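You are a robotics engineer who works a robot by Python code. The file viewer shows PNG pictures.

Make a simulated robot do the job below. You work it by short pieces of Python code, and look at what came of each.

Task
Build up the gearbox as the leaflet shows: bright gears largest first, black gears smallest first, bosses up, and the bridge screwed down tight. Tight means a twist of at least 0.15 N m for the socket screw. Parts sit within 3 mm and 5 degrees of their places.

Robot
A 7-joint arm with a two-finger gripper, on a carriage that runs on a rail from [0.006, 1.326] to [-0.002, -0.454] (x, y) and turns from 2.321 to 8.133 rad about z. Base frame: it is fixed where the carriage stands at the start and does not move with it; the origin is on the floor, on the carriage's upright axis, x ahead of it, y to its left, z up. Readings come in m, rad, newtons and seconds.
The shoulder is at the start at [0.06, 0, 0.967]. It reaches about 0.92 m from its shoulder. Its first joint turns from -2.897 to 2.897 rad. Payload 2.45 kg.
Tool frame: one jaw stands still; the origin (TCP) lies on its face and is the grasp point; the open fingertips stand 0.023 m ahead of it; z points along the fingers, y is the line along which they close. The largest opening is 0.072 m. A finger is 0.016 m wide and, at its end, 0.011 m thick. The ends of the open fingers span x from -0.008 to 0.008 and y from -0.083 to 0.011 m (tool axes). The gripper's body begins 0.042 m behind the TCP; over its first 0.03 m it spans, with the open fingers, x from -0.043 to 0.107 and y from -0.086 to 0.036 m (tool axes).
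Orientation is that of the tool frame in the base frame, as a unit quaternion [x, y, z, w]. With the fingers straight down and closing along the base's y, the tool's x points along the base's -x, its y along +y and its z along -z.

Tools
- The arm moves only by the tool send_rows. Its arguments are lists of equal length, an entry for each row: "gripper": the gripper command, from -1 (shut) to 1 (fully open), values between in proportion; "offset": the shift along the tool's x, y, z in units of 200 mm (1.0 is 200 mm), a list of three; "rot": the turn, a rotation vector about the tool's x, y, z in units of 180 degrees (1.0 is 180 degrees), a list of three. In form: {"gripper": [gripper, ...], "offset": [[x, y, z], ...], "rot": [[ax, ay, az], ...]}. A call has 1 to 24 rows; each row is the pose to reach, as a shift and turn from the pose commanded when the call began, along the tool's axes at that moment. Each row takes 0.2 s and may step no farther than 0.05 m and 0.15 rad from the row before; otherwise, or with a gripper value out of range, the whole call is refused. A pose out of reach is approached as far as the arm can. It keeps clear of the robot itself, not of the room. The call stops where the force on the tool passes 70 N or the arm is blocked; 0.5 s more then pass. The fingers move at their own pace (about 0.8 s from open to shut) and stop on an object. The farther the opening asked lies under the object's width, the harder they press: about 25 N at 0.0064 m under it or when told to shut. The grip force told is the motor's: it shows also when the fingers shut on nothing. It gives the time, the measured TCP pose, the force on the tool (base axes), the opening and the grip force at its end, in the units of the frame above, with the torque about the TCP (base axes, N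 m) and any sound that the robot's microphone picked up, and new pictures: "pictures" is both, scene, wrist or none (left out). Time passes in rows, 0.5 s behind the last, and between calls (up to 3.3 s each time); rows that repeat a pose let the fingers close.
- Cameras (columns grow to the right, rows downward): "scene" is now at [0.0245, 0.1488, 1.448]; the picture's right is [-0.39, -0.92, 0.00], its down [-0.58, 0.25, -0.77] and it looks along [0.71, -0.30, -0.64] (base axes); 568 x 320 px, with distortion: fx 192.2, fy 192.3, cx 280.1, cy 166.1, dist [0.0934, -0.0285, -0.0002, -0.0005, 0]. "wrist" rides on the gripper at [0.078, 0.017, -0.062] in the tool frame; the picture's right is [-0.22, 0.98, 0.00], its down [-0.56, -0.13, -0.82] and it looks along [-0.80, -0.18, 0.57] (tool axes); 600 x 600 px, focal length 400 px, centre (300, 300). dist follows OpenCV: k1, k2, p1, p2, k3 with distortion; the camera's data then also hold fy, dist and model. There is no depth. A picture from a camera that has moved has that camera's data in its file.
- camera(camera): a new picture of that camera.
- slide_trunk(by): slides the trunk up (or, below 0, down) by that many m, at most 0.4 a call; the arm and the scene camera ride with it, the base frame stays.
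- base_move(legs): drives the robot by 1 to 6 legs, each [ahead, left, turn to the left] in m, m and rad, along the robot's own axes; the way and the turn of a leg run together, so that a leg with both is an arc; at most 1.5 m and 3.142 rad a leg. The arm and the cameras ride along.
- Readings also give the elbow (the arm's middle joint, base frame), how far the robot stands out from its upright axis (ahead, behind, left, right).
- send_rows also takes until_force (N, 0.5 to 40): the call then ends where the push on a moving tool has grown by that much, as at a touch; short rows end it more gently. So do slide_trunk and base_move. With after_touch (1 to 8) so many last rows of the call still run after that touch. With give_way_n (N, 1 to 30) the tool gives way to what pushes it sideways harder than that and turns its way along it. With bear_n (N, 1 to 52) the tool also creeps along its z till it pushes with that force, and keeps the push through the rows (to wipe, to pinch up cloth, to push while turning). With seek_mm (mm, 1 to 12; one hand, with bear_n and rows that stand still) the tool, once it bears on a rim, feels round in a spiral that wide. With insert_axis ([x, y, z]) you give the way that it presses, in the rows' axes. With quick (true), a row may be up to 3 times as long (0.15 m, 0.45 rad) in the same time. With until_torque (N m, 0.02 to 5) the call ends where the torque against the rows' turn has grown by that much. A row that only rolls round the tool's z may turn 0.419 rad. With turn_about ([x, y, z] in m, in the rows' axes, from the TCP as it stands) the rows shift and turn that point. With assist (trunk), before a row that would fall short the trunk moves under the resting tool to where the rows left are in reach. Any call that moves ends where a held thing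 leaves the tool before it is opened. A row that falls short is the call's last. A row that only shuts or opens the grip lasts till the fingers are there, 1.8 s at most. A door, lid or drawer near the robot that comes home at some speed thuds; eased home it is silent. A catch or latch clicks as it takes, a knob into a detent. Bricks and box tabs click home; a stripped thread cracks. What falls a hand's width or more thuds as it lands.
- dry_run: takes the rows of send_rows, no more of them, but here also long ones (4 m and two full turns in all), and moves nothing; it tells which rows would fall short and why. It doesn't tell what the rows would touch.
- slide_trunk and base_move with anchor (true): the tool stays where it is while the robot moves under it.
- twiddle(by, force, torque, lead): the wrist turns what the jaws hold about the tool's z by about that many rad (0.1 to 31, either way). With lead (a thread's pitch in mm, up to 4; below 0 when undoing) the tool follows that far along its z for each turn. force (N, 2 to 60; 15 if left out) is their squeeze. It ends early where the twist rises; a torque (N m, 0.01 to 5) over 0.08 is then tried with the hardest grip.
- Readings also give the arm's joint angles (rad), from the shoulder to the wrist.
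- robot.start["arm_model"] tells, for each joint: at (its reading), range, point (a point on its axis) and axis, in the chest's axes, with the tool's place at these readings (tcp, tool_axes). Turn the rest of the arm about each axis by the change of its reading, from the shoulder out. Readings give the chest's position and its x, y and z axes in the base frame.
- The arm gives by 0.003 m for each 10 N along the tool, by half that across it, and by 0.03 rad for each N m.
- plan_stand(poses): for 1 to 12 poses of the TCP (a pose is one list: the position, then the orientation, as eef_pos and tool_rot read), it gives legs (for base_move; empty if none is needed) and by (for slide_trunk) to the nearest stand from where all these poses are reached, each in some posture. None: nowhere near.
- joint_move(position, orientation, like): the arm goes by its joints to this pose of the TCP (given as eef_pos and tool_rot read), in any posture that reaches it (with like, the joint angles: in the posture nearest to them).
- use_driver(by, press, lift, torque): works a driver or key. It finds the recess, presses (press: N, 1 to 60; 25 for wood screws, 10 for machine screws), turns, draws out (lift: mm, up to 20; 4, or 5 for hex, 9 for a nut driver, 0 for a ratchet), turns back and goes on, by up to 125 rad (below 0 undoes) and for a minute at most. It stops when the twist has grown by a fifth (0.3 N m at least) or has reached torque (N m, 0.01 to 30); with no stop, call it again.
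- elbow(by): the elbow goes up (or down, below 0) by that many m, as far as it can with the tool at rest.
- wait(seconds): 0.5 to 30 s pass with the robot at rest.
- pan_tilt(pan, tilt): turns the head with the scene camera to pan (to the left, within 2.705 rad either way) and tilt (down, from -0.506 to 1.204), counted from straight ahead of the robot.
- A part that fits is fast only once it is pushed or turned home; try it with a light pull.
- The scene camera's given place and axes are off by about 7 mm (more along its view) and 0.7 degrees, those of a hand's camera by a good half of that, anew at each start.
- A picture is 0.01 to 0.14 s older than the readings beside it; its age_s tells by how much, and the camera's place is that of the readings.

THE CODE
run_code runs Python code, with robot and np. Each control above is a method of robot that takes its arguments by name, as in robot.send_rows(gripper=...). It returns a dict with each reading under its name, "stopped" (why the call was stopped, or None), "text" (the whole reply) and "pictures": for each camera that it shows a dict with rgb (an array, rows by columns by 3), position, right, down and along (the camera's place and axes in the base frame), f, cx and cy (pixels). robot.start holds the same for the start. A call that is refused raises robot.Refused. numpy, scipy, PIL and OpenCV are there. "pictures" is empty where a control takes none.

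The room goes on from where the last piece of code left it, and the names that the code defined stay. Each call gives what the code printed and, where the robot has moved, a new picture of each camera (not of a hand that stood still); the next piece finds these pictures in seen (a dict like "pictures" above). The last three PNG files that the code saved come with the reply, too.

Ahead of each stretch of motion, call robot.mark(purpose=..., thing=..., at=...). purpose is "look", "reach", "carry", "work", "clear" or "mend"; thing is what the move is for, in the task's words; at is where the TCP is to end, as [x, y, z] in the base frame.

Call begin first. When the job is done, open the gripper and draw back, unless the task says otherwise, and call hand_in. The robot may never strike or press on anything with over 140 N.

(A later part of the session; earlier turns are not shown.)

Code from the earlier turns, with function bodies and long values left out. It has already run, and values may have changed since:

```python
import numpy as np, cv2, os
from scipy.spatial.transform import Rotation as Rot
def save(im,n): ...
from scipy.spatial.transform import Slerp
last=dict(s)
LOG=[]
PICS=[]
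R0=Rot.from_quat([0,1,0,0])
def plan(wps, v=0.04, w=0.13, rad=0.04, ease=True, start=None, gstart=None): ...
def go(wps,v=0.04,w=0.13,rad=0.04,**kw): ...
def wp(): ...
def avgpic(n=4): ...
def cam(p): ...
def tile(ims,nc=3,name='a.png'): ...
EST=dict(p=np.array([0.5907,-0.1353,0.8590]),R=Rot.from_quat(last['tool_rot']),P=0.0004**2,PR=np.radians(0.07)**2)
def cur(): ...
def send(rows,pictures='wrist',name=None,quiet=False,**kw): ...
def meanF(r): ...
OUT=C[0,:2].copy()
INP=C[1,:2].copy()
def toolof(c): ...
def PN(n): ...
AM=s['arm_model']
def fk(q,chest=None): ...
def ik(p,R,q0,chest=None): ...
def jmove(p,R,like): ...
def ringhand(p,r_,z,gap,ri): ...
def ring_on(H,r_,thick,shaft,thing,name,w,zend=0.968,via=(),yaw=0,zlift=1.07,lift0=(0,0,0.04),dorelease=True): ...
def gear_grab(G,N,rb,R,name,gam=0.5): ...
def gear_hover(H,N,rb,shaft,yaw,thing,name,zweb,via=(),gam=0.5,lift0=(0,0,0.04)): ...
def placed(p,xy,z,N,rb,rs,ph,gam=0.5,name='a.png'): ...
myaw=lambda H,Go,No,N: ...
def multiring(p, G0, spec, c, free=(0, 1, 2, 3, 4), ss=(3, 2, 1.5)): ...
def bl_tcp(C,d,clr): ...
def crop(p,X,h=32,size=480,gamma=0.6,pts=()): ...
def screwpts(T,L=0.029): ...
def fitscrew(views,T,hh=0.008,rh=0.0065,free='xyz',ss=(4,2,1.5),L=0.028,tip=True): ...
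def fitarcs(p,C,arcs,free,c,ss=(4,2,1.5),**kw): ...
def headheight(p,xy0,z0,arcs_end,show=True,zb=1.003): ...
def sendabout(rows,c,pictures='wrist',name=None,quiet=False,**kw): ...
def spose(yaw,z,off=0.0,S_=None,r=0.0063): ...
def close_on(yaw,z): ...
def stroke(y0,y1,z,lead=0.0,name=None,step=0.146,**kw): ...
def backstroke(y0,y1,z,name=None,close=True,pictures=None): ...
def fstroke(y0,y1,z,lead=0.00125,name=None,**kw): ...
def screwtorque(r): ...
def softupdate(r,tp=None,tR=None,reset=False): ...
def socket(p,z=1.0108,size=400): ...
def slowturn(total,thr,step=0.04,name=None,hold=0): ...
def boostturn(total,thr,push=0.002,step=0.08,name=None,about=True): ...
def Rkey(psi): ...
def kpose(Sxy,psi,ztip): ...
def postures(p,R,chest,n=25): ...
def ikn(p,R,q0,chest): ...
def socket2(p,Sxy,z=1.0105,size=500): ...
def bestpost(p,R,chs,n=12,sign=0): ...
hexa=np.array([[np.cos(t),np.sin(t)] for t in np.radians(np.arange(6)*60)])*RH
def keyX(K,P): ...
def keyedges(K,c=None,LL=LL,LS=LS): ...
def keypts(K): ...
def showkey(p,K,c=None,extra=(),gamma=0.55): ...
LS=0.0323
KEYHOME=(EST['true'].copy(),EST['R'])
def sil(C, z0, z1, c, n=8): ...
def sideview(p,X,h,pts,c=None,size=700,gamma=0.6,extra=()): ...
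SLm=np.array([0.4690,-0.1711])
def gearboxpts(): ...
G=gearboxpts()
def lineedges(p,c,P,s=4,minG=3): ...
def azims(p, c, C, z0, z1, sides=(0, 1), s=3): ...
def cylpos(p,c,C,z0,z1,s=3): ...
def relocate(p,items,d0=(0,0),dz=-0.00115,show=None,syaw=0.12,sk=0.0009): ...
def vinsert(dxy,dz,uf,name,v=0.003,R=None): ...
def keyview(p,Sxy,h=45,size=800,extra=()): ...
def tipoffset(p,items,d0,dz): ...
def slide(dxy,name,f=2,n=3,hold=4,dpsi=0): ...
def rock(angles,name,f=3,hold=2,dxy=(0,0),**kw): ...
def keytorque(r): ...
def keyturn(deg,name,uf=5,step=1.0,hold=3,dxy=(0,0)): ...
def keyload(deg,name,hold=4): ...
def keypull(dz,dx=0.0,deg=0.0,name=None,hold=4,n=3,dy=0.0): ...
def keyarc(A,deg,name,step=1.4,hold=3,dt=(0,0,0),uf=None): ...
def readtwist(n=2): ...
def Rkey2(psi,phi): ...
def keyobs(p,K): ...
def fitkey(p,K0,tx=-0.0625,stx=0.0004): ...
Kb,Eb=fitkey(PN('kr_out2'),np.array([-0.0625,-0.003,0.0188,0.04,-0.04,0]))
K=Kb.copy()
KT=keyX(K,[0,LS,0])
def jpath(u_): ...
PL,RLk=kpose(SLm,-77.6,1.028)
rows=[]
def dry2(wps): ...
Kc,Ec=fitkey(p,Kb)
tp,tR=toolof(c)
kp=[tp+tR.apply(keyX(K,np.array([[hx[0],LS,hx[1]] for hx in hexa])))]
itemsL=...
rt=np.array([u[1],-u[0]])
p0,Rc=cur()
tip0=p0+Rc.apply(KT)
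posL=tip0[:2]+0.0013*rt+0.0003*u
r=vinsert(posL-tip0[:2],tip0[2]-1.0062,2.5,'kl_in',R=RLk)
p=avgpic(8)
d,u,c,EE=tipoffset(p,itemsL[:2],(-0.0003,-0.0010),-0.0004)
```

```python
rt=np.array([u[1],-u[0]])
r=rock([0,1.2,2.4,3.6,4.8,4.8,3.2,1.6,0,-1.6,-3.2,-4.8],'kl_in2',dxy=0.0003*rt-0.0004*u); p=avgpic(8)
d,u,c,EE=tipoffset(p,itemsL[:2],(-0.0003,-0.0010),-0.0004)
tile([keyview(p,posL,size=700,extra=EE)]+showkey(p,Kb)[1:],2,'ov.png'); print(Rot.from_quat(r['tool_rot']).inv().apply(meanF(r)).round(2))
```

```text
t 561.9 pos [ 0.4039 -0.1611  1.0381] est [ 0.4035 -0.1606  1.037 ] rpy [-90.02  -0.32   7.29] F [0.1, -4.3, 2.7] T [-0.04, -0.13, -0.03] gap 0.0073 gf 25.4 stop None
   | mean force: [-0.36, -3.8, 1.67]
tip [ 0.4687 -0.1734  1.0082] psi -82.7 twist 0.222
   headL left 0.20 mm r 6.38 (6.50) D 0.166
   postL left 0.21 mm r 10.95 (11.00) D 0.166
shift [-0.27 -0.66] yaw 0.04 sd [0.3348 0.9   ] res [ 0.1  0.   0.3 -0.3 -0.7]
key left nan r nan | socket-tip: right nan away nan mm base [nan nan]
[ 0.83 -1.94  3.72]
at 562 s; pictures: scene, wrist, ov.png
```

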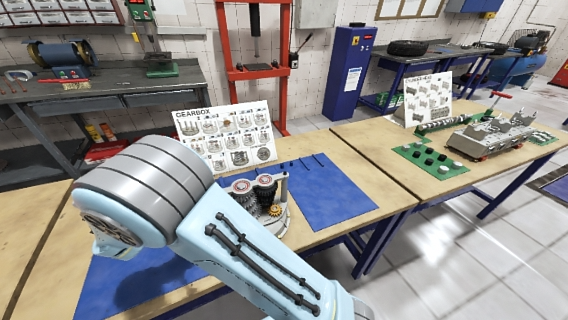

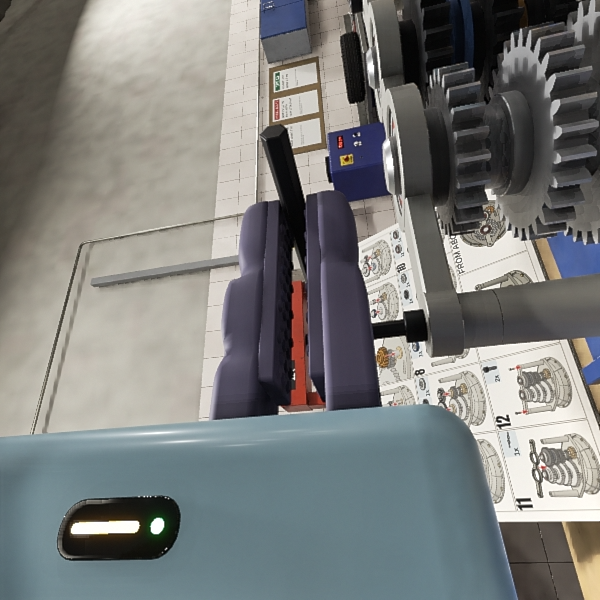

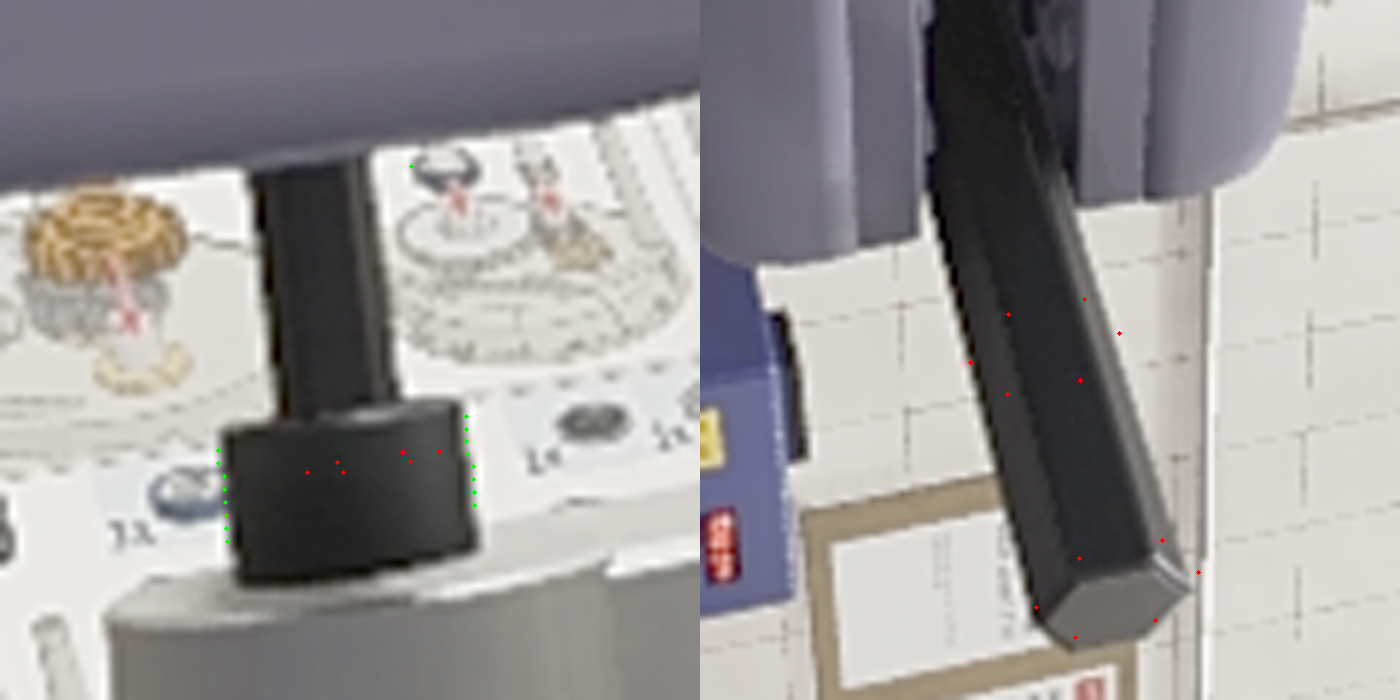

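```python
p=PN('kl_in2'); Kd0=Kc.copy(); Kd0[2]-=0.0017; Kd0[4]-=0.025
Kd,Ed=fitkey(p,Kd0)
print('axis depth at pad edges',[(keyX(Kd,[0.0625+s_,0,0])*1000).round(2) for s_ in(-0.008,0.008)])
tile(showkey(p,Kd,extra=Ed),2,'ov.png')
```

```text
K [-62.52  -4.91  18.32] [ 0.39 -4.44  1.13] scales [0.98 0.93] tip [-63.17  27.39  18.52] grip [-0.22 -3.69 23.16] med 0.17
axis depth at pad edges [array([-8.19, -3.85, 22.54]), array([ 7.75, -3.54, 23.78])]
at 562 s; pictures: ov.png
```

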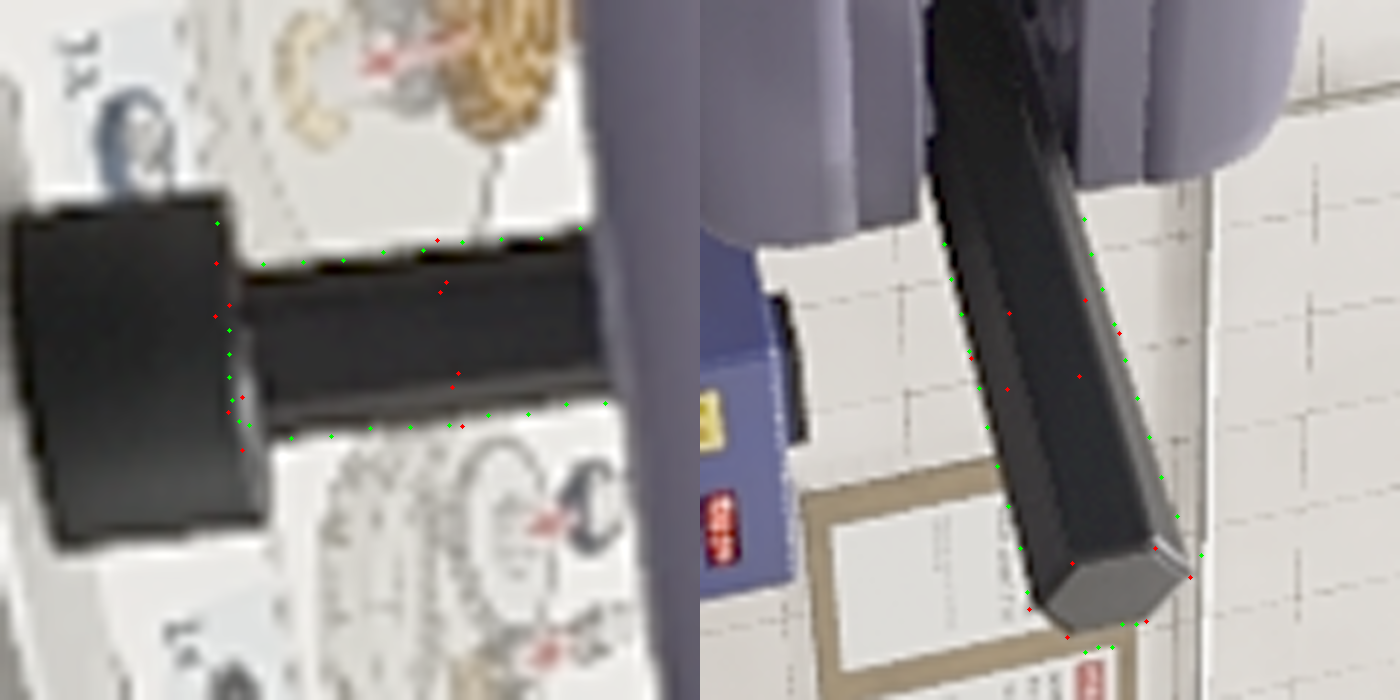

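```python
KT=np.array([-0.063,0.029,0.0183])
p0,Rc=cur(); zt=Rc.apply([0,0,1])[:2]; xt=Rc.apply([1,0,0])[:2]
r=rock([0.4,0.8,1.2,1.6,1.6,1.6],'kl_in3',dxy=0.0009*zt+0.0002*xt,hold=3); p=avgpic(8)
print(Rot.from_quat(r['tool_rot']).inv().apply(meanF(r)).round(2))
tile([keyview(p,posL,size=700)]+showkey(p,Kb)[1:],2,'ov.png')
```

```text
t 563.9 pos [ 0.4032 -0.1629  1.0361] est [ 0.4032 -0.163   1.0361] rpy [-90.26  -0.22   9.01] F [0.1, -0.6, 1.9] T [-0.03, -0.12, -0.04] gap 0.0073 gf 25.1 stop None
   | mean force: [0.02, -0.66, 1.78]
tip [ 0.4684 -0.1713  1.0076] psi -81.0 twist 0.003
[ 0.08 -2.05  0.66]
at 564 s; pictures: scene, wrist, ov.png
```

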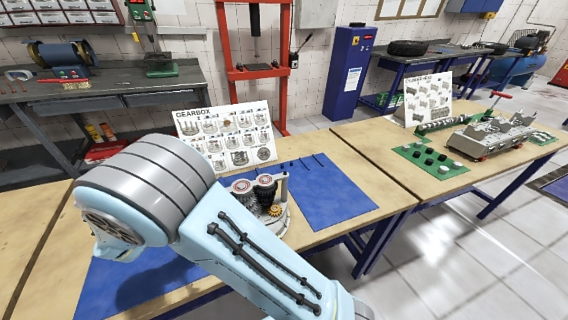

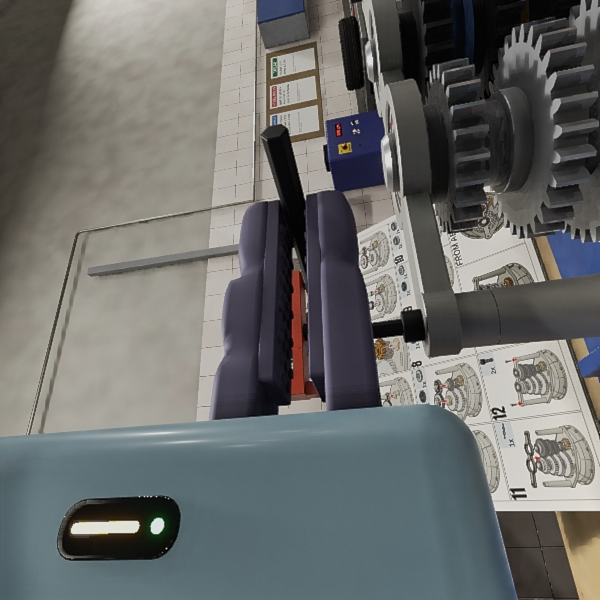

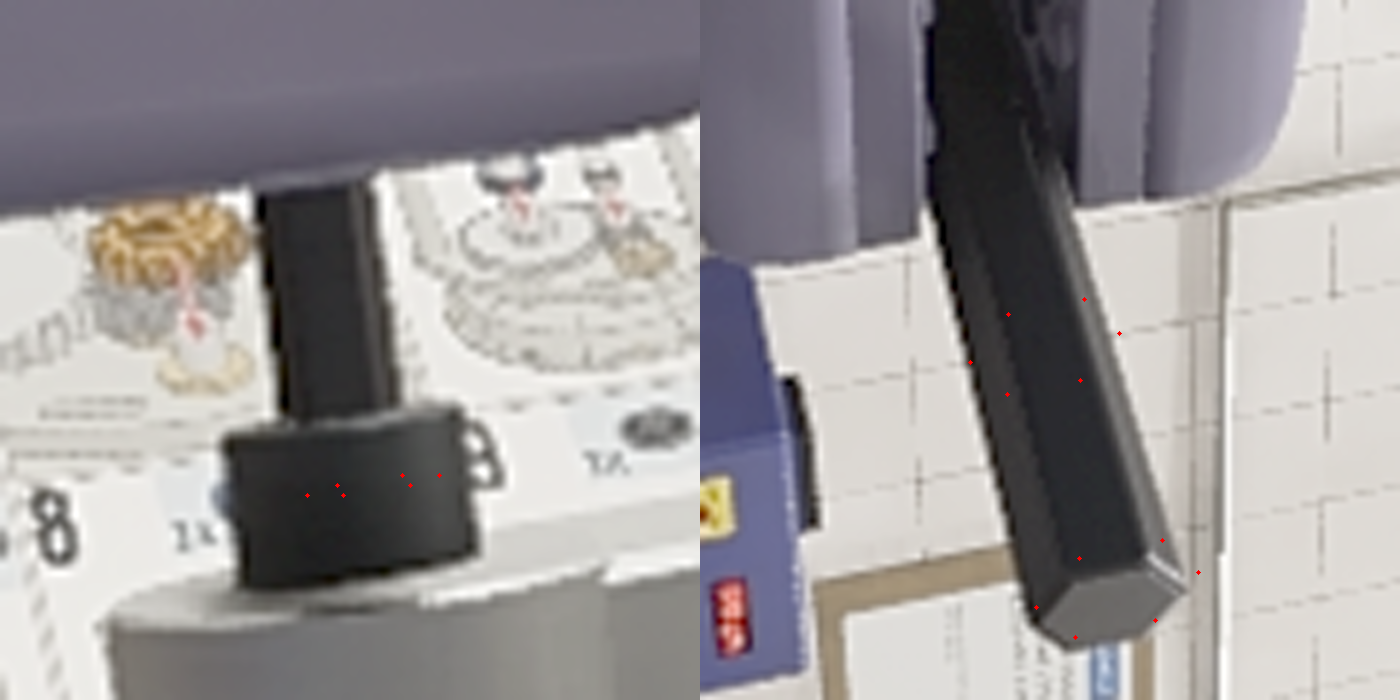

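```python
r=rock([0.5,1.0,1.5,1.0,0.5,0],'kl_in4',f=4.2,hold=3); p=avgpic(8)
print(Rot.from_quat(r['tool_rot']).inv().apply(meanF(r)).round(2))
tile([keyview(p,posL,size=700)]+showkey(p,Kb)[1:],2,'ov.png')
```

```text
t 565.9 pos [ 0.4038 -0.164   1.0361] est [ 0.4034 -0.1638  1.0351] rpy [-89.61  -0.19   9.41] F [-0.1, -0.4, 2.2] T [0.0, -0.19, 0.01] gap 0.0073 gf 24.3 stop None
   | mean force: [-0.69, -0.29, 2.79]
tip [ 0.4686 -0.1713  1.0065] psi -80.6 twist 0.034
[ 0.72 -3.06  0.15]
at 566 s; pictures: scene, wrist, ov.png
```

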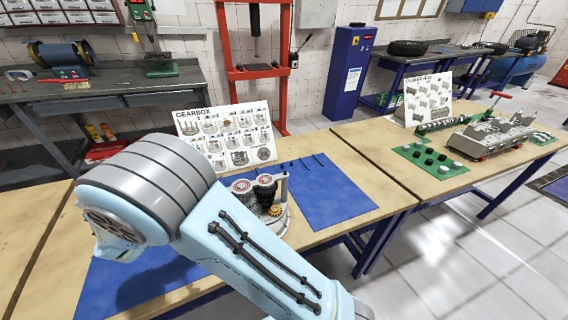

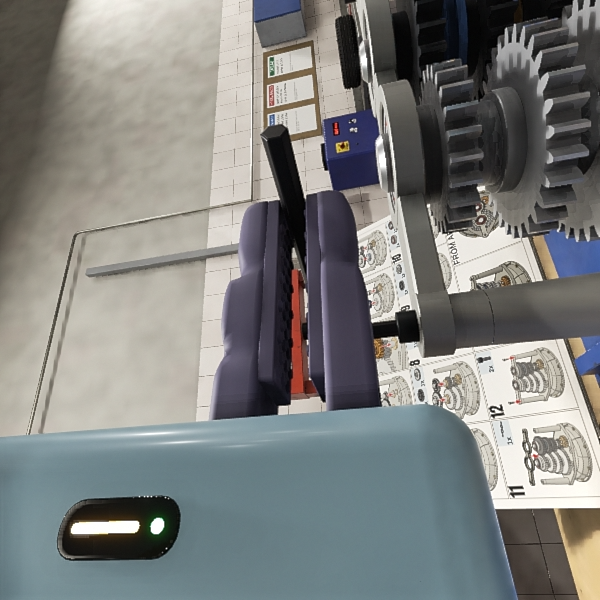

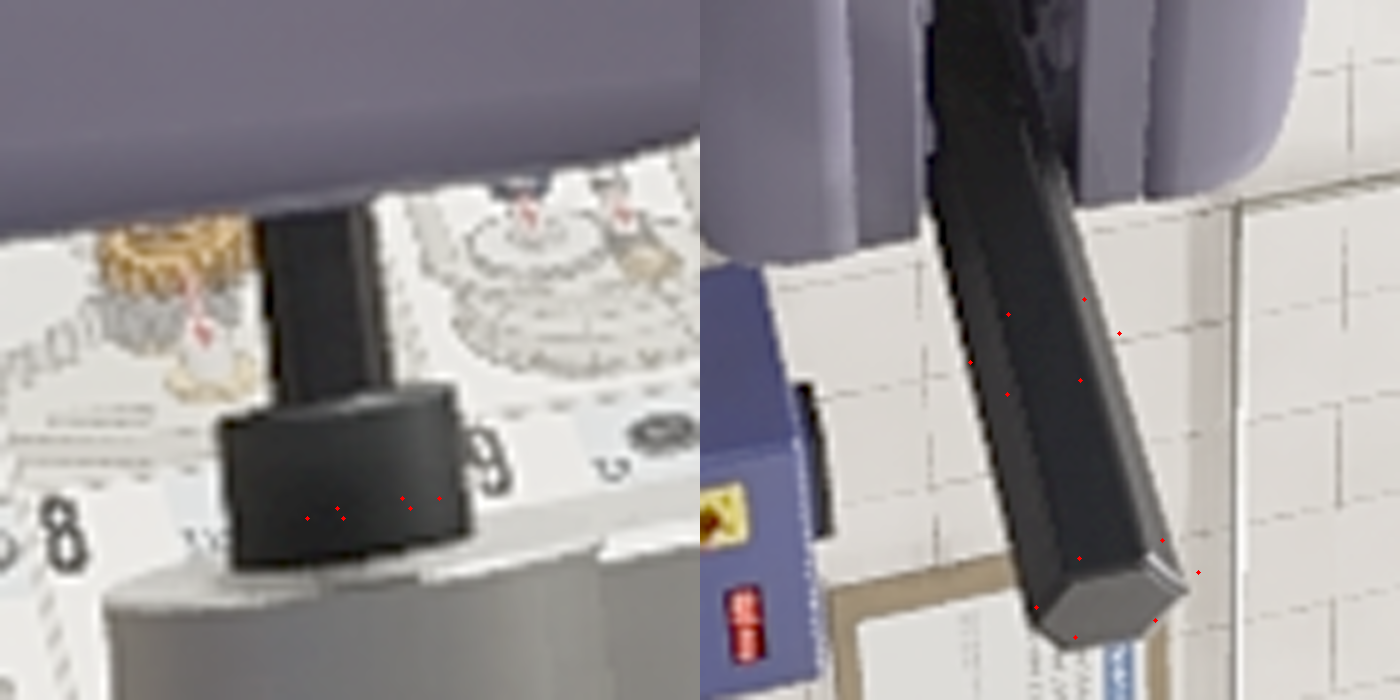

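```python
print(cur())
print({k:v for k,v in last.items() if k not in('pictures','text')})
print(last['text'])
```

```text
(array([ 0.4034, -0.1638,  1.0351]), Rotation.from_matrix(array([[-0.9865,  0.0022,  0.1636],
                            [-0.1635,  0.0073, -0.9865],
                            [-0.0034, -1.    , -0.0068]])))
{'stopped': None, 'time_s': 565.9, 'eef_pos': [0.4038, -0.164, 1.0361], 'tool_rot': [-0.057, 0.707, -0.702, 0.059], 'contact_force': [-0.1, -0.4, 2.2], 'mean force': [-0.69, -0.29, 2.79], 'torque': [0.0, -0.19, 0.01], 'finger_gap': 0.0073, 'grip_force': 24.3, 'joint angles': [-0.927, 0.606, -0.113, 1.941, -1.874, 2.407, 0.14], 'elbow': [0.2189, -0.1328, 1.2821], "joints allow a turn about the tool's z of": [2.967, -3.142], 'trunk travel left (down, up)': [-0.452, 0.138], 'robot x, y, heading': [-0.0012, -0.3393, 0.003], 'stands out': [0.441, 0.228, 1.877, 0.324], 'chest position': [-0.0017, -0.3405, 0.9697], 'chest axes': [[1.0, 0.0029, 0.0001], [-0.0029, 1.0, 0.0001], [-0.0001, -0.0001, 1.0]], 'head pan, tilt': [-0.401, 0.688]}
time_s: 565.9
eef_pos: [0.4038, -0.164, 1.0361]
tool_rot: [-0.057, 0.707, -0.702, 0.059]
contact_force: [-0.1, -0.4, 2.2]
mean force: [-0.69, -0.29, 2.79]
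torque: [0.0, -0.19, 0.01]
finger_gap: 0.0073
grip_force: 24.3
joint angles: [-0.927, 0.606, -0.113, 1.941, -1.874, 2.407, 0.14]
elbow: [0.2189, -0.1328, 1.2821]
joints allow a turn about the tool's z of: [2.967, -3.142]
trunk travel left (down, up): [-0.452, 0.138]
robot x, y, heading: [-0.0012, -0.3393, 0.003]
stands out: [0.441, 0.228, 1.877, 0.324]
chest position: [-0.0017, -0.3405, 0.9697]
chest axes: [[1.0, 0.0029, 0.0001], [-0.0029, 1.0, 0.0001], [-0.0001, -0.0001, 1.0]]
head pan, tilt: [-0.401, 0.688]
at 566 s; pictures: none, as the robot has not moved
```

```python
robot.mark(purpose='work',thing='left socket screw: tighten with the hex key',at=[0.418,-0.148,1.035])
r=keypull(0.003,deg=1.2,name='L_pre')
save(tile(showkey(PICS[-1],Kb)+[keyview(PICS[-1],np.array([0.4686,-0.1713]),size=700)],3),'a') if False else None
```

```text
t 567.3 pos [ 0.4045 -0.1619  1.0352] est [ 0.4038 -0.1611  1.0346] rpy [-89.61  -0.27   7.86] F [0.7, -3.5, 3.7] T [-0.04, -0.17, -0.03] gap 0.0073 gf 25.0 stop None
   | mean force: [0.44, -3.59, 3.85]
psi -82.1 F tool [ 0.04 -4.14  3.59] now [-0.23 -3.72  3.54] Tz -0.03 twist 0.199
at 567 s; pictures: scene, wrist
```

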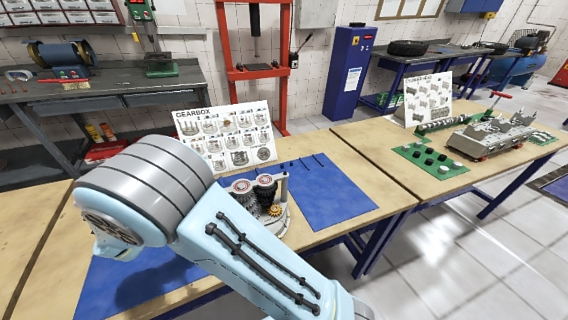

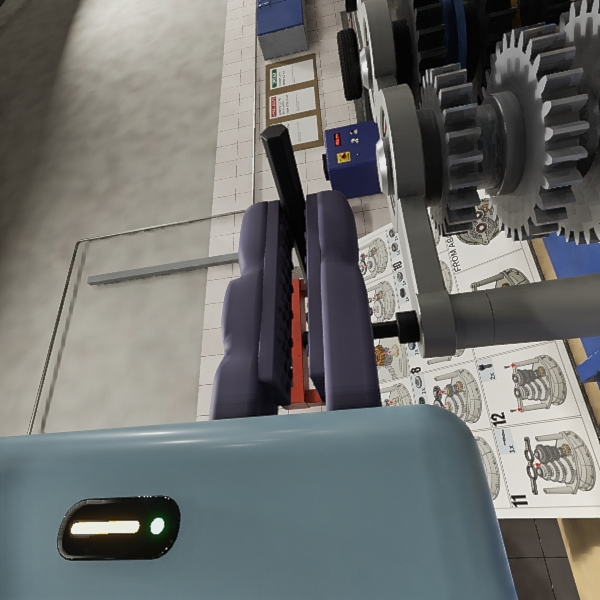

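```python
r=keyarc([0.4686,-0.1713],12,'L_arc1'); print(readtwist(1))
p=PICS[-1]
tile(showkey(p,Kb)+[keyview(p,np.array([0.4686,-0.1713]),size=700)],3,'a.png')
```

```text
t 569.8 pos [ 0.408  -0.1496  1.0354] est [ 0.4075 -0.1481  1.0343] rpy [-90.07  -0.33  -4.38] F [-0.9, -4.0, 3.1] T [-0.06, -0.1, -0.02] gap 0.0073 gf 24.9 stop None
   | mean force: [-0.8, -3.98, 3.87]
psi -94.4 F tool [ 0.47 -4.14  4.03] now [ 0.57 -3.1   4.06] Tz -0.02 twist 0.244 axis [ 0.4696 -0.1727  1.0068] [-1.012, 0.7, -0.311, 1.775, -1.81, 2.564, -0.072]
F tool [ 0.42 -3.74  4.38] Tz -0.06 twist 0.224
0.22443358814344777
at 570 s; pictures: scene, wrist
```

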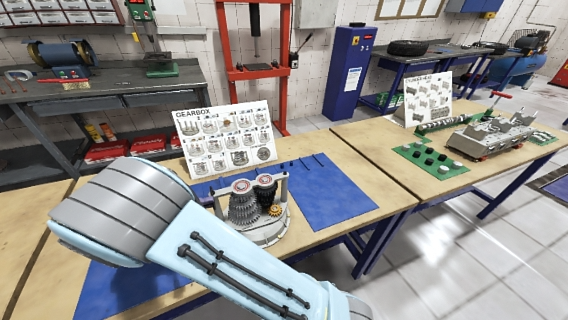

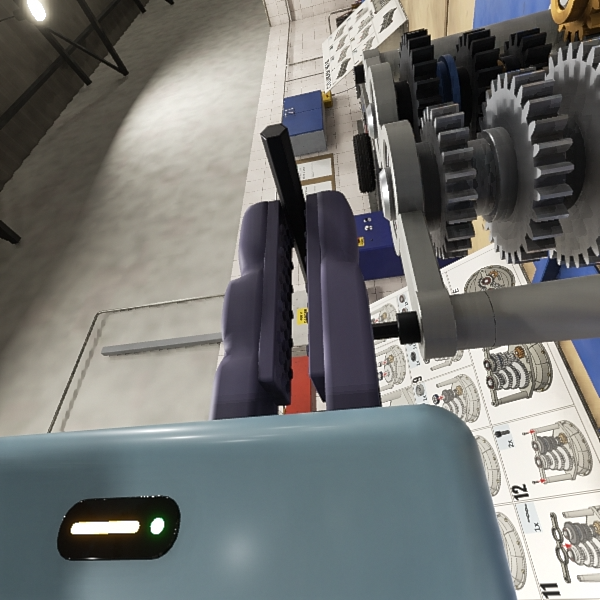

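```python
r=keyarc([0.4686,-0.1713],9,'L_arc2',dt=(0,0,-0.0005)); print(readtwist(1))
p=PICS[-1]
tile(showkey(p,Kb)+[keyview(p,np.array([0.4686,-0.1713]),size=700)],3,'a.png')
```

```text
t 572.4 pos [ 0.412  -0.138   1.0348] est [ 0.4119 -0.1381  1.0343] rpy [-90.03  -0.41 -13.23] F [-1.7, -6.0, 3.4] T [-0.08, -0.02, -0.1] gap 0.0073 gf 24.8 stop None
   | mean force: [-1.12, -5.23, 4.13]
psi -103.2 F tool [-0.14 -4.4   5.35] now [ 0.26 -3.4   6.23] Tz -0.1 twist 0.236 axis [ 0.4693 -0.1703  1.0063] [-1.15, 0.812, -0.604, 1.669, -1.655, 2.564, -0.232]
F tool [-0.31 -4.1   5.28] Tz -0.09 twist 0.239
0.23850153740340505
at 573 s; pictures: scene, wrist
```

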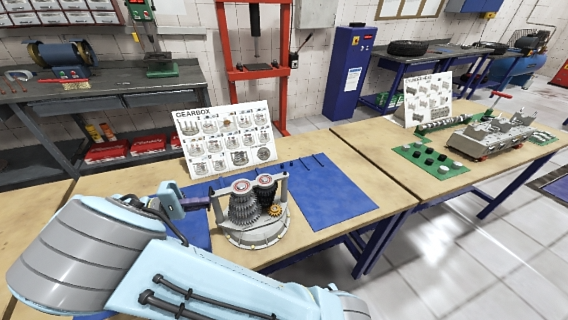

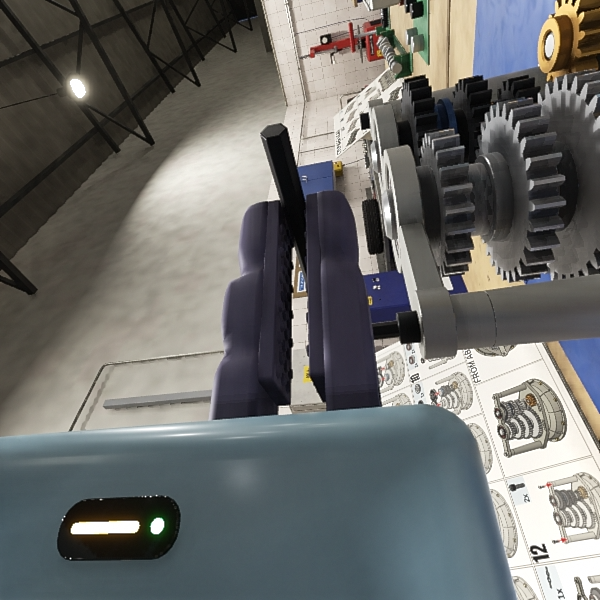

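```python
ws=[p for p in PICS if p['cam']=='wrist'][-8:]
for p in ws: 
    print(p['name'],p['tp'].round(4))
for p in ws[-4:]:
    try: Kx,_=fitkey(p,Kb)
    except Exception as e: print(e)
sc=[p for p in PICS if p['cam']=='scene']
print([(p['name'],np.round(p['position'],3)) for p in sc[-10:]])
print(LOG[-1])
for l in LOG[-14:]:
    d=dict((x.split(':')[0],x.split(':',1)[1]) for x in l.split('\n') if ':' in x)
    print(d.get('time_s'),d.get('eef_pos'),d.get('mean force'),d.get('torque'))
```

```text
kl_h [ 0.4029 -0.1652  1.0583]
kl_in [ 0.4037 -0.1662  1.0395]
kl_in2 [ 0.4036 -0.1615  1.0372]
kl_in3 [ 0.4032 -0.163   1.0363]
kl_in4 [ 0.4034 -0.1638  1.0354]
L_pre [ 0.4039 -0.1619  1.0351]
L_arc1 [ 0.4074 -0.1491  1.0348]
L_arc2 [ 0.4116 -0.1395  1.0348]
K [-62.49  -2.95  19.5 ] [ 0.52 -2.58 -0.24] scales [1.   1.28] tip [-62.36  29.35  19.8 ] grip [-0.06 -3.23 22.31] med 1.67
K [-62.52  -5.4   18.33] [ 0.57 -4.34  1.6 ] scales [0.98 0.93] tip [-63.43  26.89  18.62] grip [-0.22 -3.68 23.07] med 0.19
K [-62.5   -4.72  19.95] [-0.2  -3.32  1.03] scales [1.   1.46] tip [-63.07  27.58  19.82] grip [-0.11 -3.59 23.56] med 0.25
K [-62.49  -2.95  19.5 ] [ 0.52 -2.58 -0.24] scales [1.   1.28] tip [-62.36  29.35  19.8 ] grip [-0.06 -3.23 22.31] med 1.49
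[('start', array([0.024, 0.149, 1.448])), ('leaf1', array([0.024, 0.149, 1.448])), ('b1_a', array([0.024, 0.149, 1.449])), (None, array([ 0.022, -0.302,  1.45 ])), (None, array([ 0.023, -0.072,  1.449])), (None, array([ 0.022, -0.191,  1.449]))]
time_s: 572.9
eef_pos: [0.412, -0.138, 1.0348]
tool_rot: [-0.084, -0.702, 0.703, 0.079]
contact_force: [-0.9, -4.9, 4.0]
mean force: [-0.94, -5.2, 3.84]
torque: [-0.09, -0.06, -0.09]
finger_gap: 0.0073
grip_force: 24.7
joint angles: [-1.15, 0.812, -0.604, 1.669, -1.656, 2.566, -0.232]
elbow: [0.2061, -0.0619, 1.2263]
trunk travel left (down, up): [-0.452, 0.138]
robot x, y, heading: [-0.0012, -0.3393, 0.003]
stands out: [0.512, 0.228, 1.877, 0.324]
chest position: [-0.0018, -0.3402, 0.9696]
chest axes: [[1.0, 0.0029, 0.0002], [-0.0029, 1.0, 0.0004], [-0.0002, -0.0004, 1.0]]
head pan, tilt: [-0.401, 0.688]
 545.7  [0.5096, -0.4584, 1.0355]  [0.69, 2.06, -0.68]  [0.02, 0.0, -0.05]
 547.1  [0.5095, -0.4595, 1.0414] None  [-0.05, 0.0, 0.0]
 548.4  [0.5104, -0.4595, 1.055] None  [-0.01, 0.0, -0.01]
 552.7  [0.4825, -0.2987, 1.1071] None  [-0.02, 0.0, 0.01]
 556.7  [0.4026, -0.1649, 1.0588]  [-0.4, -0.2, -0.9]  [-0.01, 0.06, 0.02]
 558.9  [0.4039, -0.1657, 1.04] None  [0.01, 0.02, 0.01]
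 561.9  [0.4039, -0.1611, 1.0381]  [-0.36, -3.8, 1.67]  [-0.04, -0.13, -0.03]
 563.9  [0.4032, -0.1629, 1.0361]  [0.02, -0.66, 1.78]  [-0.03, -0.12, -0.04]
 565.9  [0.4038, -0.164, 1.0361]  [-0.69, -0.29, 2.79]  [0.0, -0.19, 0.01]
 567.3  [0.4045, -0.1619, 1.0352]  [0.44, -3.59, 3.85]  [-0.04, -0.17, -0.03]
 569.8  [0.408, -0.1496, 1.0354]  [-0.8, -3.98, 3.87]  [-0.06, -0.1, -0.02]
 570.3  [0.408, -0.1495, 1.0354]  [-0.77, -4.33, 3.47]  [-0.1, -0.13, -0.06]
 572.4  [0.412, -0.138, 1.0348]  [-1.12, -5.23, 4.13]  [-0.08, -0.02, -0.1]
 572.9  [0.412, -0.138, 1.0348]  [-0.94, -5.2, 3.84]  [-0.09, -0.06, -0.09]
at 573 s; pictures: none, as the robot has not moved
```

```python
robot.mark(purpose='clear',thing='hex key out of the left screw',at=[0.411,-0.141,1.056])
r=keypull(-0.0035,dx=0.0,deg=-1.4,dy=-0.0012,n=2,hold=2,name='L_unl')
```

```text
t 573.8 pos [ 0.411  -0.1409  1.035 ] est [ 0.4106 -0.1412  1.0353] rpy [-90.06  -0.25 -11.77] F [2.0, -0.3, 1.4] T [-0.01, -0.04, 0.02] gap 0.0073 gf 24.6 stop None
   | mean force: [1.1, -0.72, 0.61]
psi -101.8 F tool [-1.23 -0.87  0.48] now [-2.03 -1.39 -0.11] Tz 0.02 twist 0.028
at 574 s; pictures: scene, wrist
```

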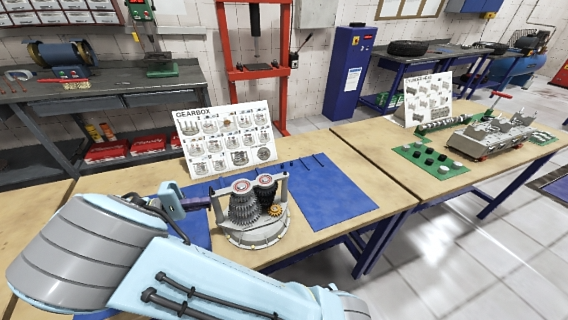

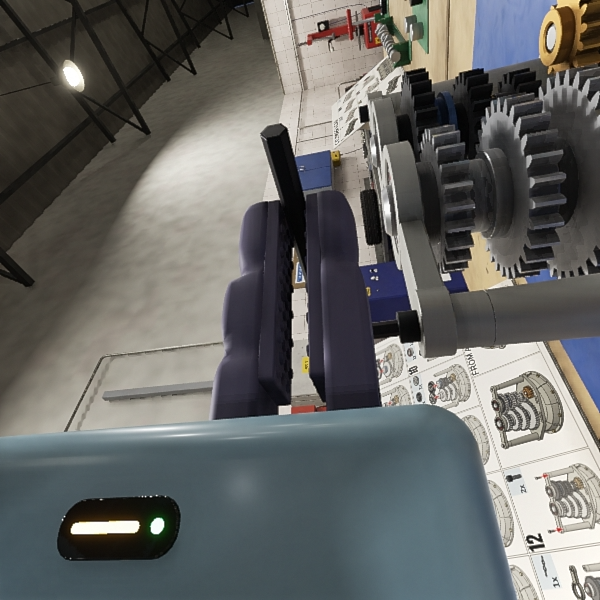

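```python
p0,Rc=cur()
d=Rc.apply([-0.0003,0,0.0001])
r=go([(p0+d+[0,0,0.002],Rc),(p0+d+[0,0,0.014],Rc)],v=0.004,until_force=6,name='L_out')
p=PICS[-1]
tile(showkey(p,Kb)+[keyview(p,np.array([0.4686,-0.1713]),size=700)],3,'a.png')
```

```text
t 575.4 pos [ 0.4108 -0.1391  1.0482] est [ 0.4107 -0.1411  1.049 ] rpy [-89.98  -0.16 -11.86] F [1.0, -0.9, -0.5] T [0.03, 0.01, -0.03] gap 0.0073 gf 24.7 stop None
at 575 s; pictures: scene, wrist
```

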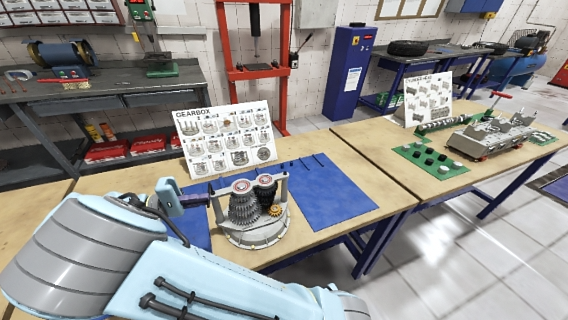

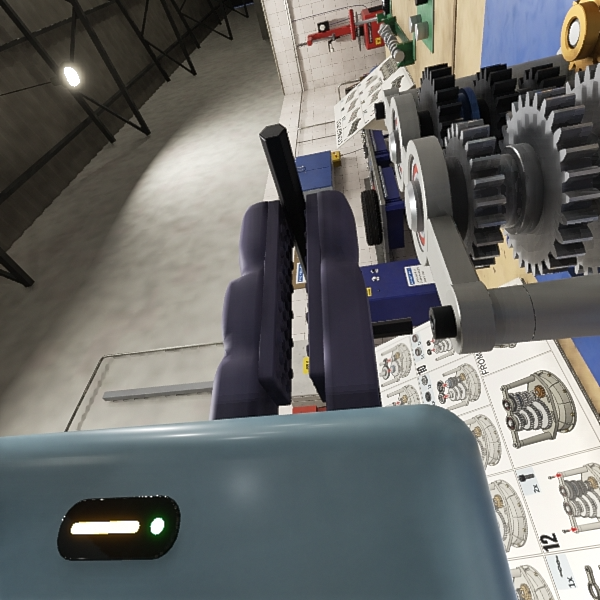

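```python
import os
print(os.getcwd(),[(f,os.path.getmtime(f)) for f in os.listdir('.') if f.endswith('.png')][:20])
p=PICS[-1]
im=cv2.resize(p['rgb'][270:390,360:520],None,fx=6,fy=6,interpolation=cv2.INTER_CUBIC)
im=(255*(im/255.)**0.6).astype(np.uint8)
save(im,'lhead.png')
print(KEYHOME)
print(last['joint angles'],AM['range'])
for p in PICS:
    if p['name'] and ('key' in p['name'] or p['name'].startswith('k')): print(p['name'],p['tp'].round(3),(Rot.from_quat(p['tq'])*R0.inv()).as_euler('xyz',degrees=True).round(1),p['gap'])
```

```text
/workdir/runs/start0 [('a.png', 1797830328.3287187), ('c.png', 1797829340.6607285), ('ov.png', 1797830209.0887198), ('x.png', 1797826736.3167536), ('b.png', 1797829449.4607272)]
(array([ 0.582 , -0.612 ,  0.8484]), Rotation.from_matrix(array([[ 0.1017,  0.9948, -0.0046],
                            [ 0.9948, -0.1017, -0.0068],
                            [-0.0073, -0.0039, -1.    ]])))
[-1.169, 0.787, -0.623, 1.676, -1.677, 2.559, -0.255] [[-2.86234, 2.86234], [-1.46608, 2.05949], [-2.56563, 2.56563], [0.03491, 2.56563], [-2.86234, 2.86234], [-2.86234, 2.86234], [-3.00197, 3.00197]]
k1_pre [ 0.38  -0.595  0.895] [0.  0.  0.4] 0.0459
k1_g [ 0.379 -0.596  0.86 ] [-0.  -0.  -0.1] 0.0333
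k1_h [ 0.469 -0.318  1.053] [ 0.1  0.  -0.1] 0.0333
k1_in [ 0.47  -0.318  0.968] [ 0.   0.  -0.1] 0.0333
k1_rel [ 0.47  -0.317  0.968] [ 0.   0.  -0.3] 0.0422
k2_pre [ 0.469 -0.473  0.893] [  1.6 -10.3  94.7] 0.0516
k2_g [ 0.468 -0.466  0.863] [ 0.8 -9.9 94.9] 0.0395
k2_h [ 0.458 -0.316  1.053] [  0.  -19.1  15.3] 0.0395
k2_in [ 0.458 -0.317  0.968] [  0.1 -19.   14.8] 0.0395
k2_rel [ 0.458 -0.315  0.969] [  0.1 -19.   14.7] 0.0483
k3_pre [ 0.356 -0.705  0.896] [ 0.   0.  -0.2] 0.0541
k3_g [ 0.356 -0.711  0.86 ] [-0.   0.1 -0.1] 0.0397
k3_h [ 0.467 -0.316  1.049] [0.  0.  0.3] 0.0394
k3_in [ 0.469 -0.316  0.972] [ 0.1  0.1 -0.3] 0.0394
k3_rel [ 0.468 -0.314  0.972] [-0.   0.1 -0.3] 0.0487
k4_pre [ 0.616 -0.418  0.89 ] [ -0.2   0.2 -89.8] 0.0547
k4_g [ 0.613 -0.417  0.856] [ -0.   -0.4 -90.1] 0.0394
k4_h [ 0.467 -0.315  1.05 ] [0.3 0.  0. ] 0.0394
k4_in [ 0.467 -0.315  1.007] [-0.2 -0.2  0. ] 0.0394
k4_rel [ 0.468 -0.313  1.006] [-0.2 -0.3  0. ] 0.048
key_pre [ 0.584 -0.613  0.872] [ -0.1   0.2 -95.9] 0.018
key_dn [ 0.582 -0.612  0.848] [ -0.2  -0.4 -95.8] 0.0155
key_g [ 0.582 -0.612  0.848] [ -0.2  -0.4 -95.8] 0.0073
kr_h [ 0.527 -0.435  1.06 ] [-90.1  -0.1 174.9] 0.0073
kr_in [ 0.53  -0.434  1.04 ] [-89.9   0.1 174.9] 0.0073
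kr_in2 [ 0.529 -0.434  1.039] [-90.1  -0.1 174.9] 0.0073
kr_in3 [ 0.528 -0.439  1.035] [-90.4   0.1 170.3] 0.0073
kr_t1 [ 0.523 -0.446  1.035] [-90.3   0.  162.8] 0.0073
kr_t2 [ 0.522 -0.447  1.035] [-90.2   0.  161.1] 0.0073
kr_t3 [ 0.521 -0.447  1.035] [-90.2  -0.  160.5] 0.0073
kr_t4 [ 0.521 -0.448  1.036] [-90.2   0.  159.9] 0.0073
kr_t5 [ 0.51  -0.459  1.036] [-90.3   0.  145.9] 0.0073
kr_un [ 0.511 -0.458  1.036] [-90.2   0.  147. ] 0.0073
kr_out [ 0.51  -0.46   1.041] [-89.9   0.4 147. ] 0.0073
kr_out2 [ 0.51  -0.46   1.055] [-89.9   0.4 147. ] 0.0073
kl_h [ 0.403 -0.165  1.058] [-89.8  -0.   12.5] 0.0073
kl_in [ 0.404 -0.166  1.039] [-89.8  -0.   12.5] 0.0073
kl_in2 [ 0.404 -0.161  1.037] [-90.   -0.3   7.3] 0.0073
kl_in3 [ 0.403 -0.163  1.036] [-90.3  -0.2   9. ] 0.0073
kl_in4 [ 0.403 -0.164  1.035] [-89.6  -0.2   9.4] 0.0073
at 575 s; pictures: lhead.png
```

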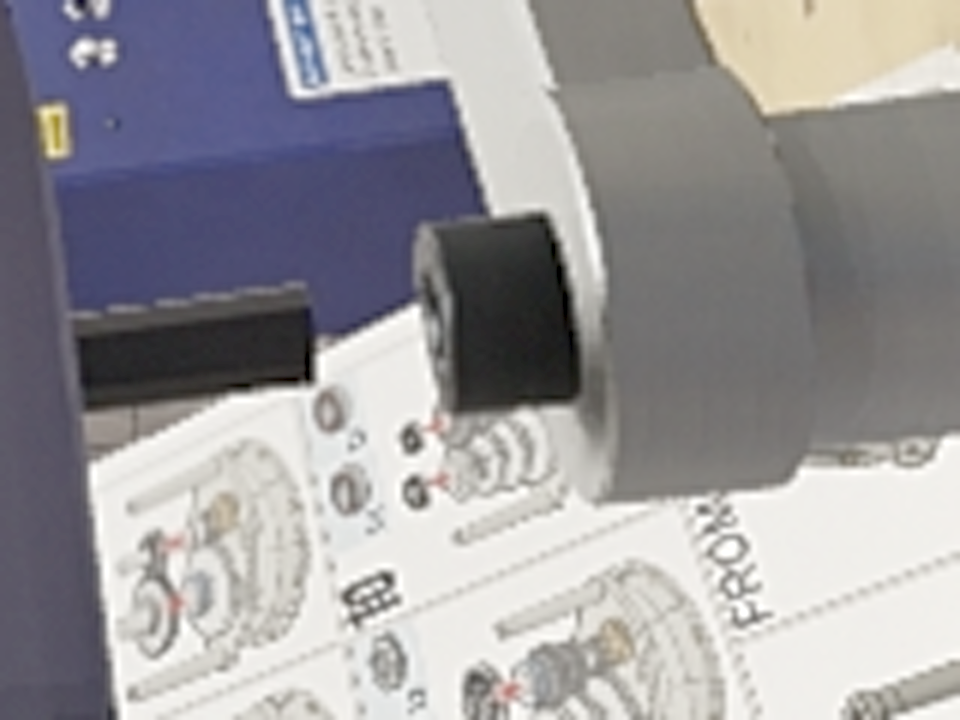

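```python
p0,Rc=cur(); pH,RH=KEYHOME
sl=Slerp([0,1],Rot.concatenate([Rc,RH]))
print('angle',np.degrees((Rc.inv()*RH).magnitude()))
wps=[(p0+[0,0,0.035],sl(0.03)),(np.array([0.445,-0.23,1.115]),sl(0.30)),(np.array([0.53,-0.46,1.11]),sl(0.78)),(np.r_[pH[:2]+[-0.004,0.012],0.97],sl(1.0)),(np.r_[pH[:2],0.875],RH)]
rows=plan(wps,v=0.035,w=0.11,rad=0.06)
print(len(rows))
hand=np.array([[x,y,z] for x in(-0.043,0.03,0.107) for y in(-0.086,-0.03,0.036) for z in(-0.042,-0.072)]+[[x,y,z] for x in(-0.06,0.12) for y in(-0.09,0.06) for z in(-0.10,-0.15)]+[[0,0.011,0.023],[0,-0.02,0.023],[-0.063,0.03,0.02],[-0.063,0,0.02],[0.03,0,0.025]])
def gb_dist(P):
    # gearbox envelope: upper box and base disc
    lo=np.array([0.40,-0.425,0.82]);hi=np.array([0.535,-0.155,1.012])
    d=np.linalg.norm(np.maximum(np.maximum(lo-P,P-hi),0),axis=1); return d
q=np.array(last['joint angles'])
for i,(p,R,g) in enumerate(rows):
    q,e=ik(p,R,q); P=p+R.apply(hand); _,_,J=fk(q)
    print(i,p.round(3),q.round(2),'err %.4f'%e,'hand clr %.3f'%gb_dist(P).min(),'zmin %.3f'%P[:,2].min(),'wrist',J[5].round(2),'clr %.2f'%gb_dist(J[4:6]).min())
dry2([(r_[0],r_[1]) for r_ in rows[:24]])
```

```text
angle 116.08526540489692
25
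0 [ 0.411 -0.141  1.068] [-1.19  0.77 -0.67  1.66 -1.7   2.59 -0.31] err 0.0000 hand clr 0.027 zmin 1.007 wrist [0.45 0.04 1.07] clr 0.20
1 [ 0.417 -0.157  1.087] [-1.17  0.72 -0.7   1.64 -1.7   2.6  -0.3 ] err 0.0000 hand clr 0.048 zmin 1.027 wrist [0.47 0.02 1.1 ] clr 0.19
2 [ 0.422 -0.17   1.093] [-1.13  0.69 -0.7   1.62 -1.66  2.6  -0.24] err 0.0000 hand clr 0.057 zmin 1.035 wrist [0.48 0.   1.12] clr 0.19
3 [ 0.428 -0.186  1.1  ] [-1.07  0.66 -0.69  1.61 -1.61  2.58 -0.17] err 0.0000 hand clr 0.062 zmin 1.044 wrist [ 0.49 -0.02  1.14] clr 0.19
4 [ 0.435 -0.204  1.105] [-1.01  0.62 -0.67  1.59 -1.55  2.55 -0.08] err 0.0000 hand clr 0.066 zmin 1.054 wrist [ 0.51 -0.05  1.16] clr 0.18
5 [ 0.442 -0.223  1.109] [-0.95  0.59 -0.65  1.58 -1.48  2.5   0.01] err 0.0000 hand clr 0.063 zmin 1.063 wrist [ 0.52 -0.07  1.18] clr 0.18
6 [ 0.45  -0.245  1.112] [-0.89  0.56 -0.64  1.57 -1.41  2.43  0.11] err 0.0000 hand clr 0.060 zmin 1.071 wrist [ 0.53 -0.1   1.19] clr 0.19
7 [ 0.459 -0.269  1.114] [-0.82  0.53 -0.63  1.56 -1.32  2.35  0.2 ] err 0.0000 hand clr 0.063 zmin 1.075 wrist [ 0.54 -0.14  1.21] clr 0.20
8 [ 0.469 -0.294  1.114] [-0.75  0.51 -0.63  1.55 -1.23  2.27  0.28] err 0.0000 hand clr 0.066 zmin 1.078 wrist [ 0.55 -0.17  1.22] clr 0.21
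9 [ 0.478 -0.32   1.113] [-0.68  0.49 -0.63  1.54 -1.14  2.18  0.35] err 0.0000 hand clr 0.070 zmin 1.082 wrist [ 0.56 -0.21  1.23] clr 0.22
10 [ 0.488 -0.346  1.112] [-0.61  0.48 -0.64  1.52 -1.04  2.1   0.41] err 0.0000 hand clr 0.073 zmin 1.085 wrist [ 0.57 -0.25  1.24] clr 0.23
11 [ 0.497 -0.372  1.112] [-0.54  0.47 -0.64  1.5  -0.95  2.03  0.45] err 0.0000 hand clr 0.071 zmin 1.083 wrist [ 0.57 -0.28  1.25] clr 0.24
12 [ 0.507 -0.397  1.111] [-0.47  0.47 -0.65  1.48 -0.86  1.96  0.48] err 0.0000 hand clr 0.070 zmin 1.082 wrist [ 0.57 -0.32  1.26] clr 0.25
13 [ 0.516 -0.423  1.11 ] [-0.39  0.48 -0.65  1.45 -0.76  1.9   0.5 ] err 0.0000 hand clr 0.068 zmin 1.080 wrist [ 0.58 -0.36  1.27] clr 0.26
14 [ 0.525 -0.446  1.104] [-0.32  0.48 -0.65  1.44 -0.66  1.83  0.53] err 0.0000 hand clr 0.062 zmin 1.074 wrist [ 0.58 -0.39  1.27] clr 0.26
15 [ 0.534 -0.472  1.092] [-0.24  0.5  -0.65  1.43 -0.55  1.75  0.54] err 0.0000 hand clr 0.056 zmin 1.063 wrist [ 0.58 -0.43  1.26] clr 0.25
16 [ 0.543 -0.497  1.073] [-0.17  0.53 -0.64  1.43 -0.45  1.66  0.56] err 0.0000 hand clr 0.057 zmin 1.044 wrist [ 0.58 -0.46  1.25] clr 0.24
17 [ 0.551 -0.521  1.049] [-0.1   0.57 -0.63  1.44 -0.34  1.57  0.57] err 0.0000 hand clr 0.069 zmin 1.021 wrist [ 0.58 -0.5   1.23] clr 0.23
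18 [ 0.559 -0.545  1.025] [-0.03  0.61 -0.61  1.44 -0.23  1.49  0.57] err 0.0000 hand clr 0.049 zmin 0.998 wrist [ 0.58 -0.53  1.2 ] clr 0.22
19 [ 0.567 -0.568  1.002] [ 0.04  0.65 -0.59  1.43 -0.13  1.42  0.57] err 0.0000 hand clr 0.043 zmin 0.975 wrist [ 0.58 -0.56  1.18] clr 0.22
20 [ 0.573 -0.586  0.977] [ 0.1   0.69 -0.56  1.43 -0.03  1.34  0.57] err 0.0000 hand clr 0.047 zmin 0.951 wrist [ 0.58 -0.58  1.16] clr 0.22
21 [ 0.578 -0.601  0.947] [ 0.14  0.74 -0.54  1.43  0.04  1.27  0.56] err 0.0000 hand clr 0.058 zmin 0.921 wrist [ 0.58 -0.6   1.13] clr 0.21
22 [ 0.58  -0.607  0.913] [ 0.16  0.79 -0.53  1.45  0.09  1.2   0.56] err 0.0000 hand clr 0.053 zmin 0.887 wrist [ 0.58 -0.61  1.09] clr 0.20
23 [ 0.582 -0.61   0.887] [ 0.17  0.82 -0.51  1.46  0.13  1.14  0.56] err 0.0000 hand clr 0.056 zmin 0.862 wrist [ 0.58 -0.61  1.07] clr 0.19
24 [ 0.582 -0.612  0.875] [ 0.18  0.84 -0.51  1.46  0.14  1.12  0.56] err 0.0000 hand clr 0.058 zmin 0.850 wrist [ 0.58 -0.61  1.06] clr 0.18
every row is in reach
at 575 s; pictures: scene, wrist
```

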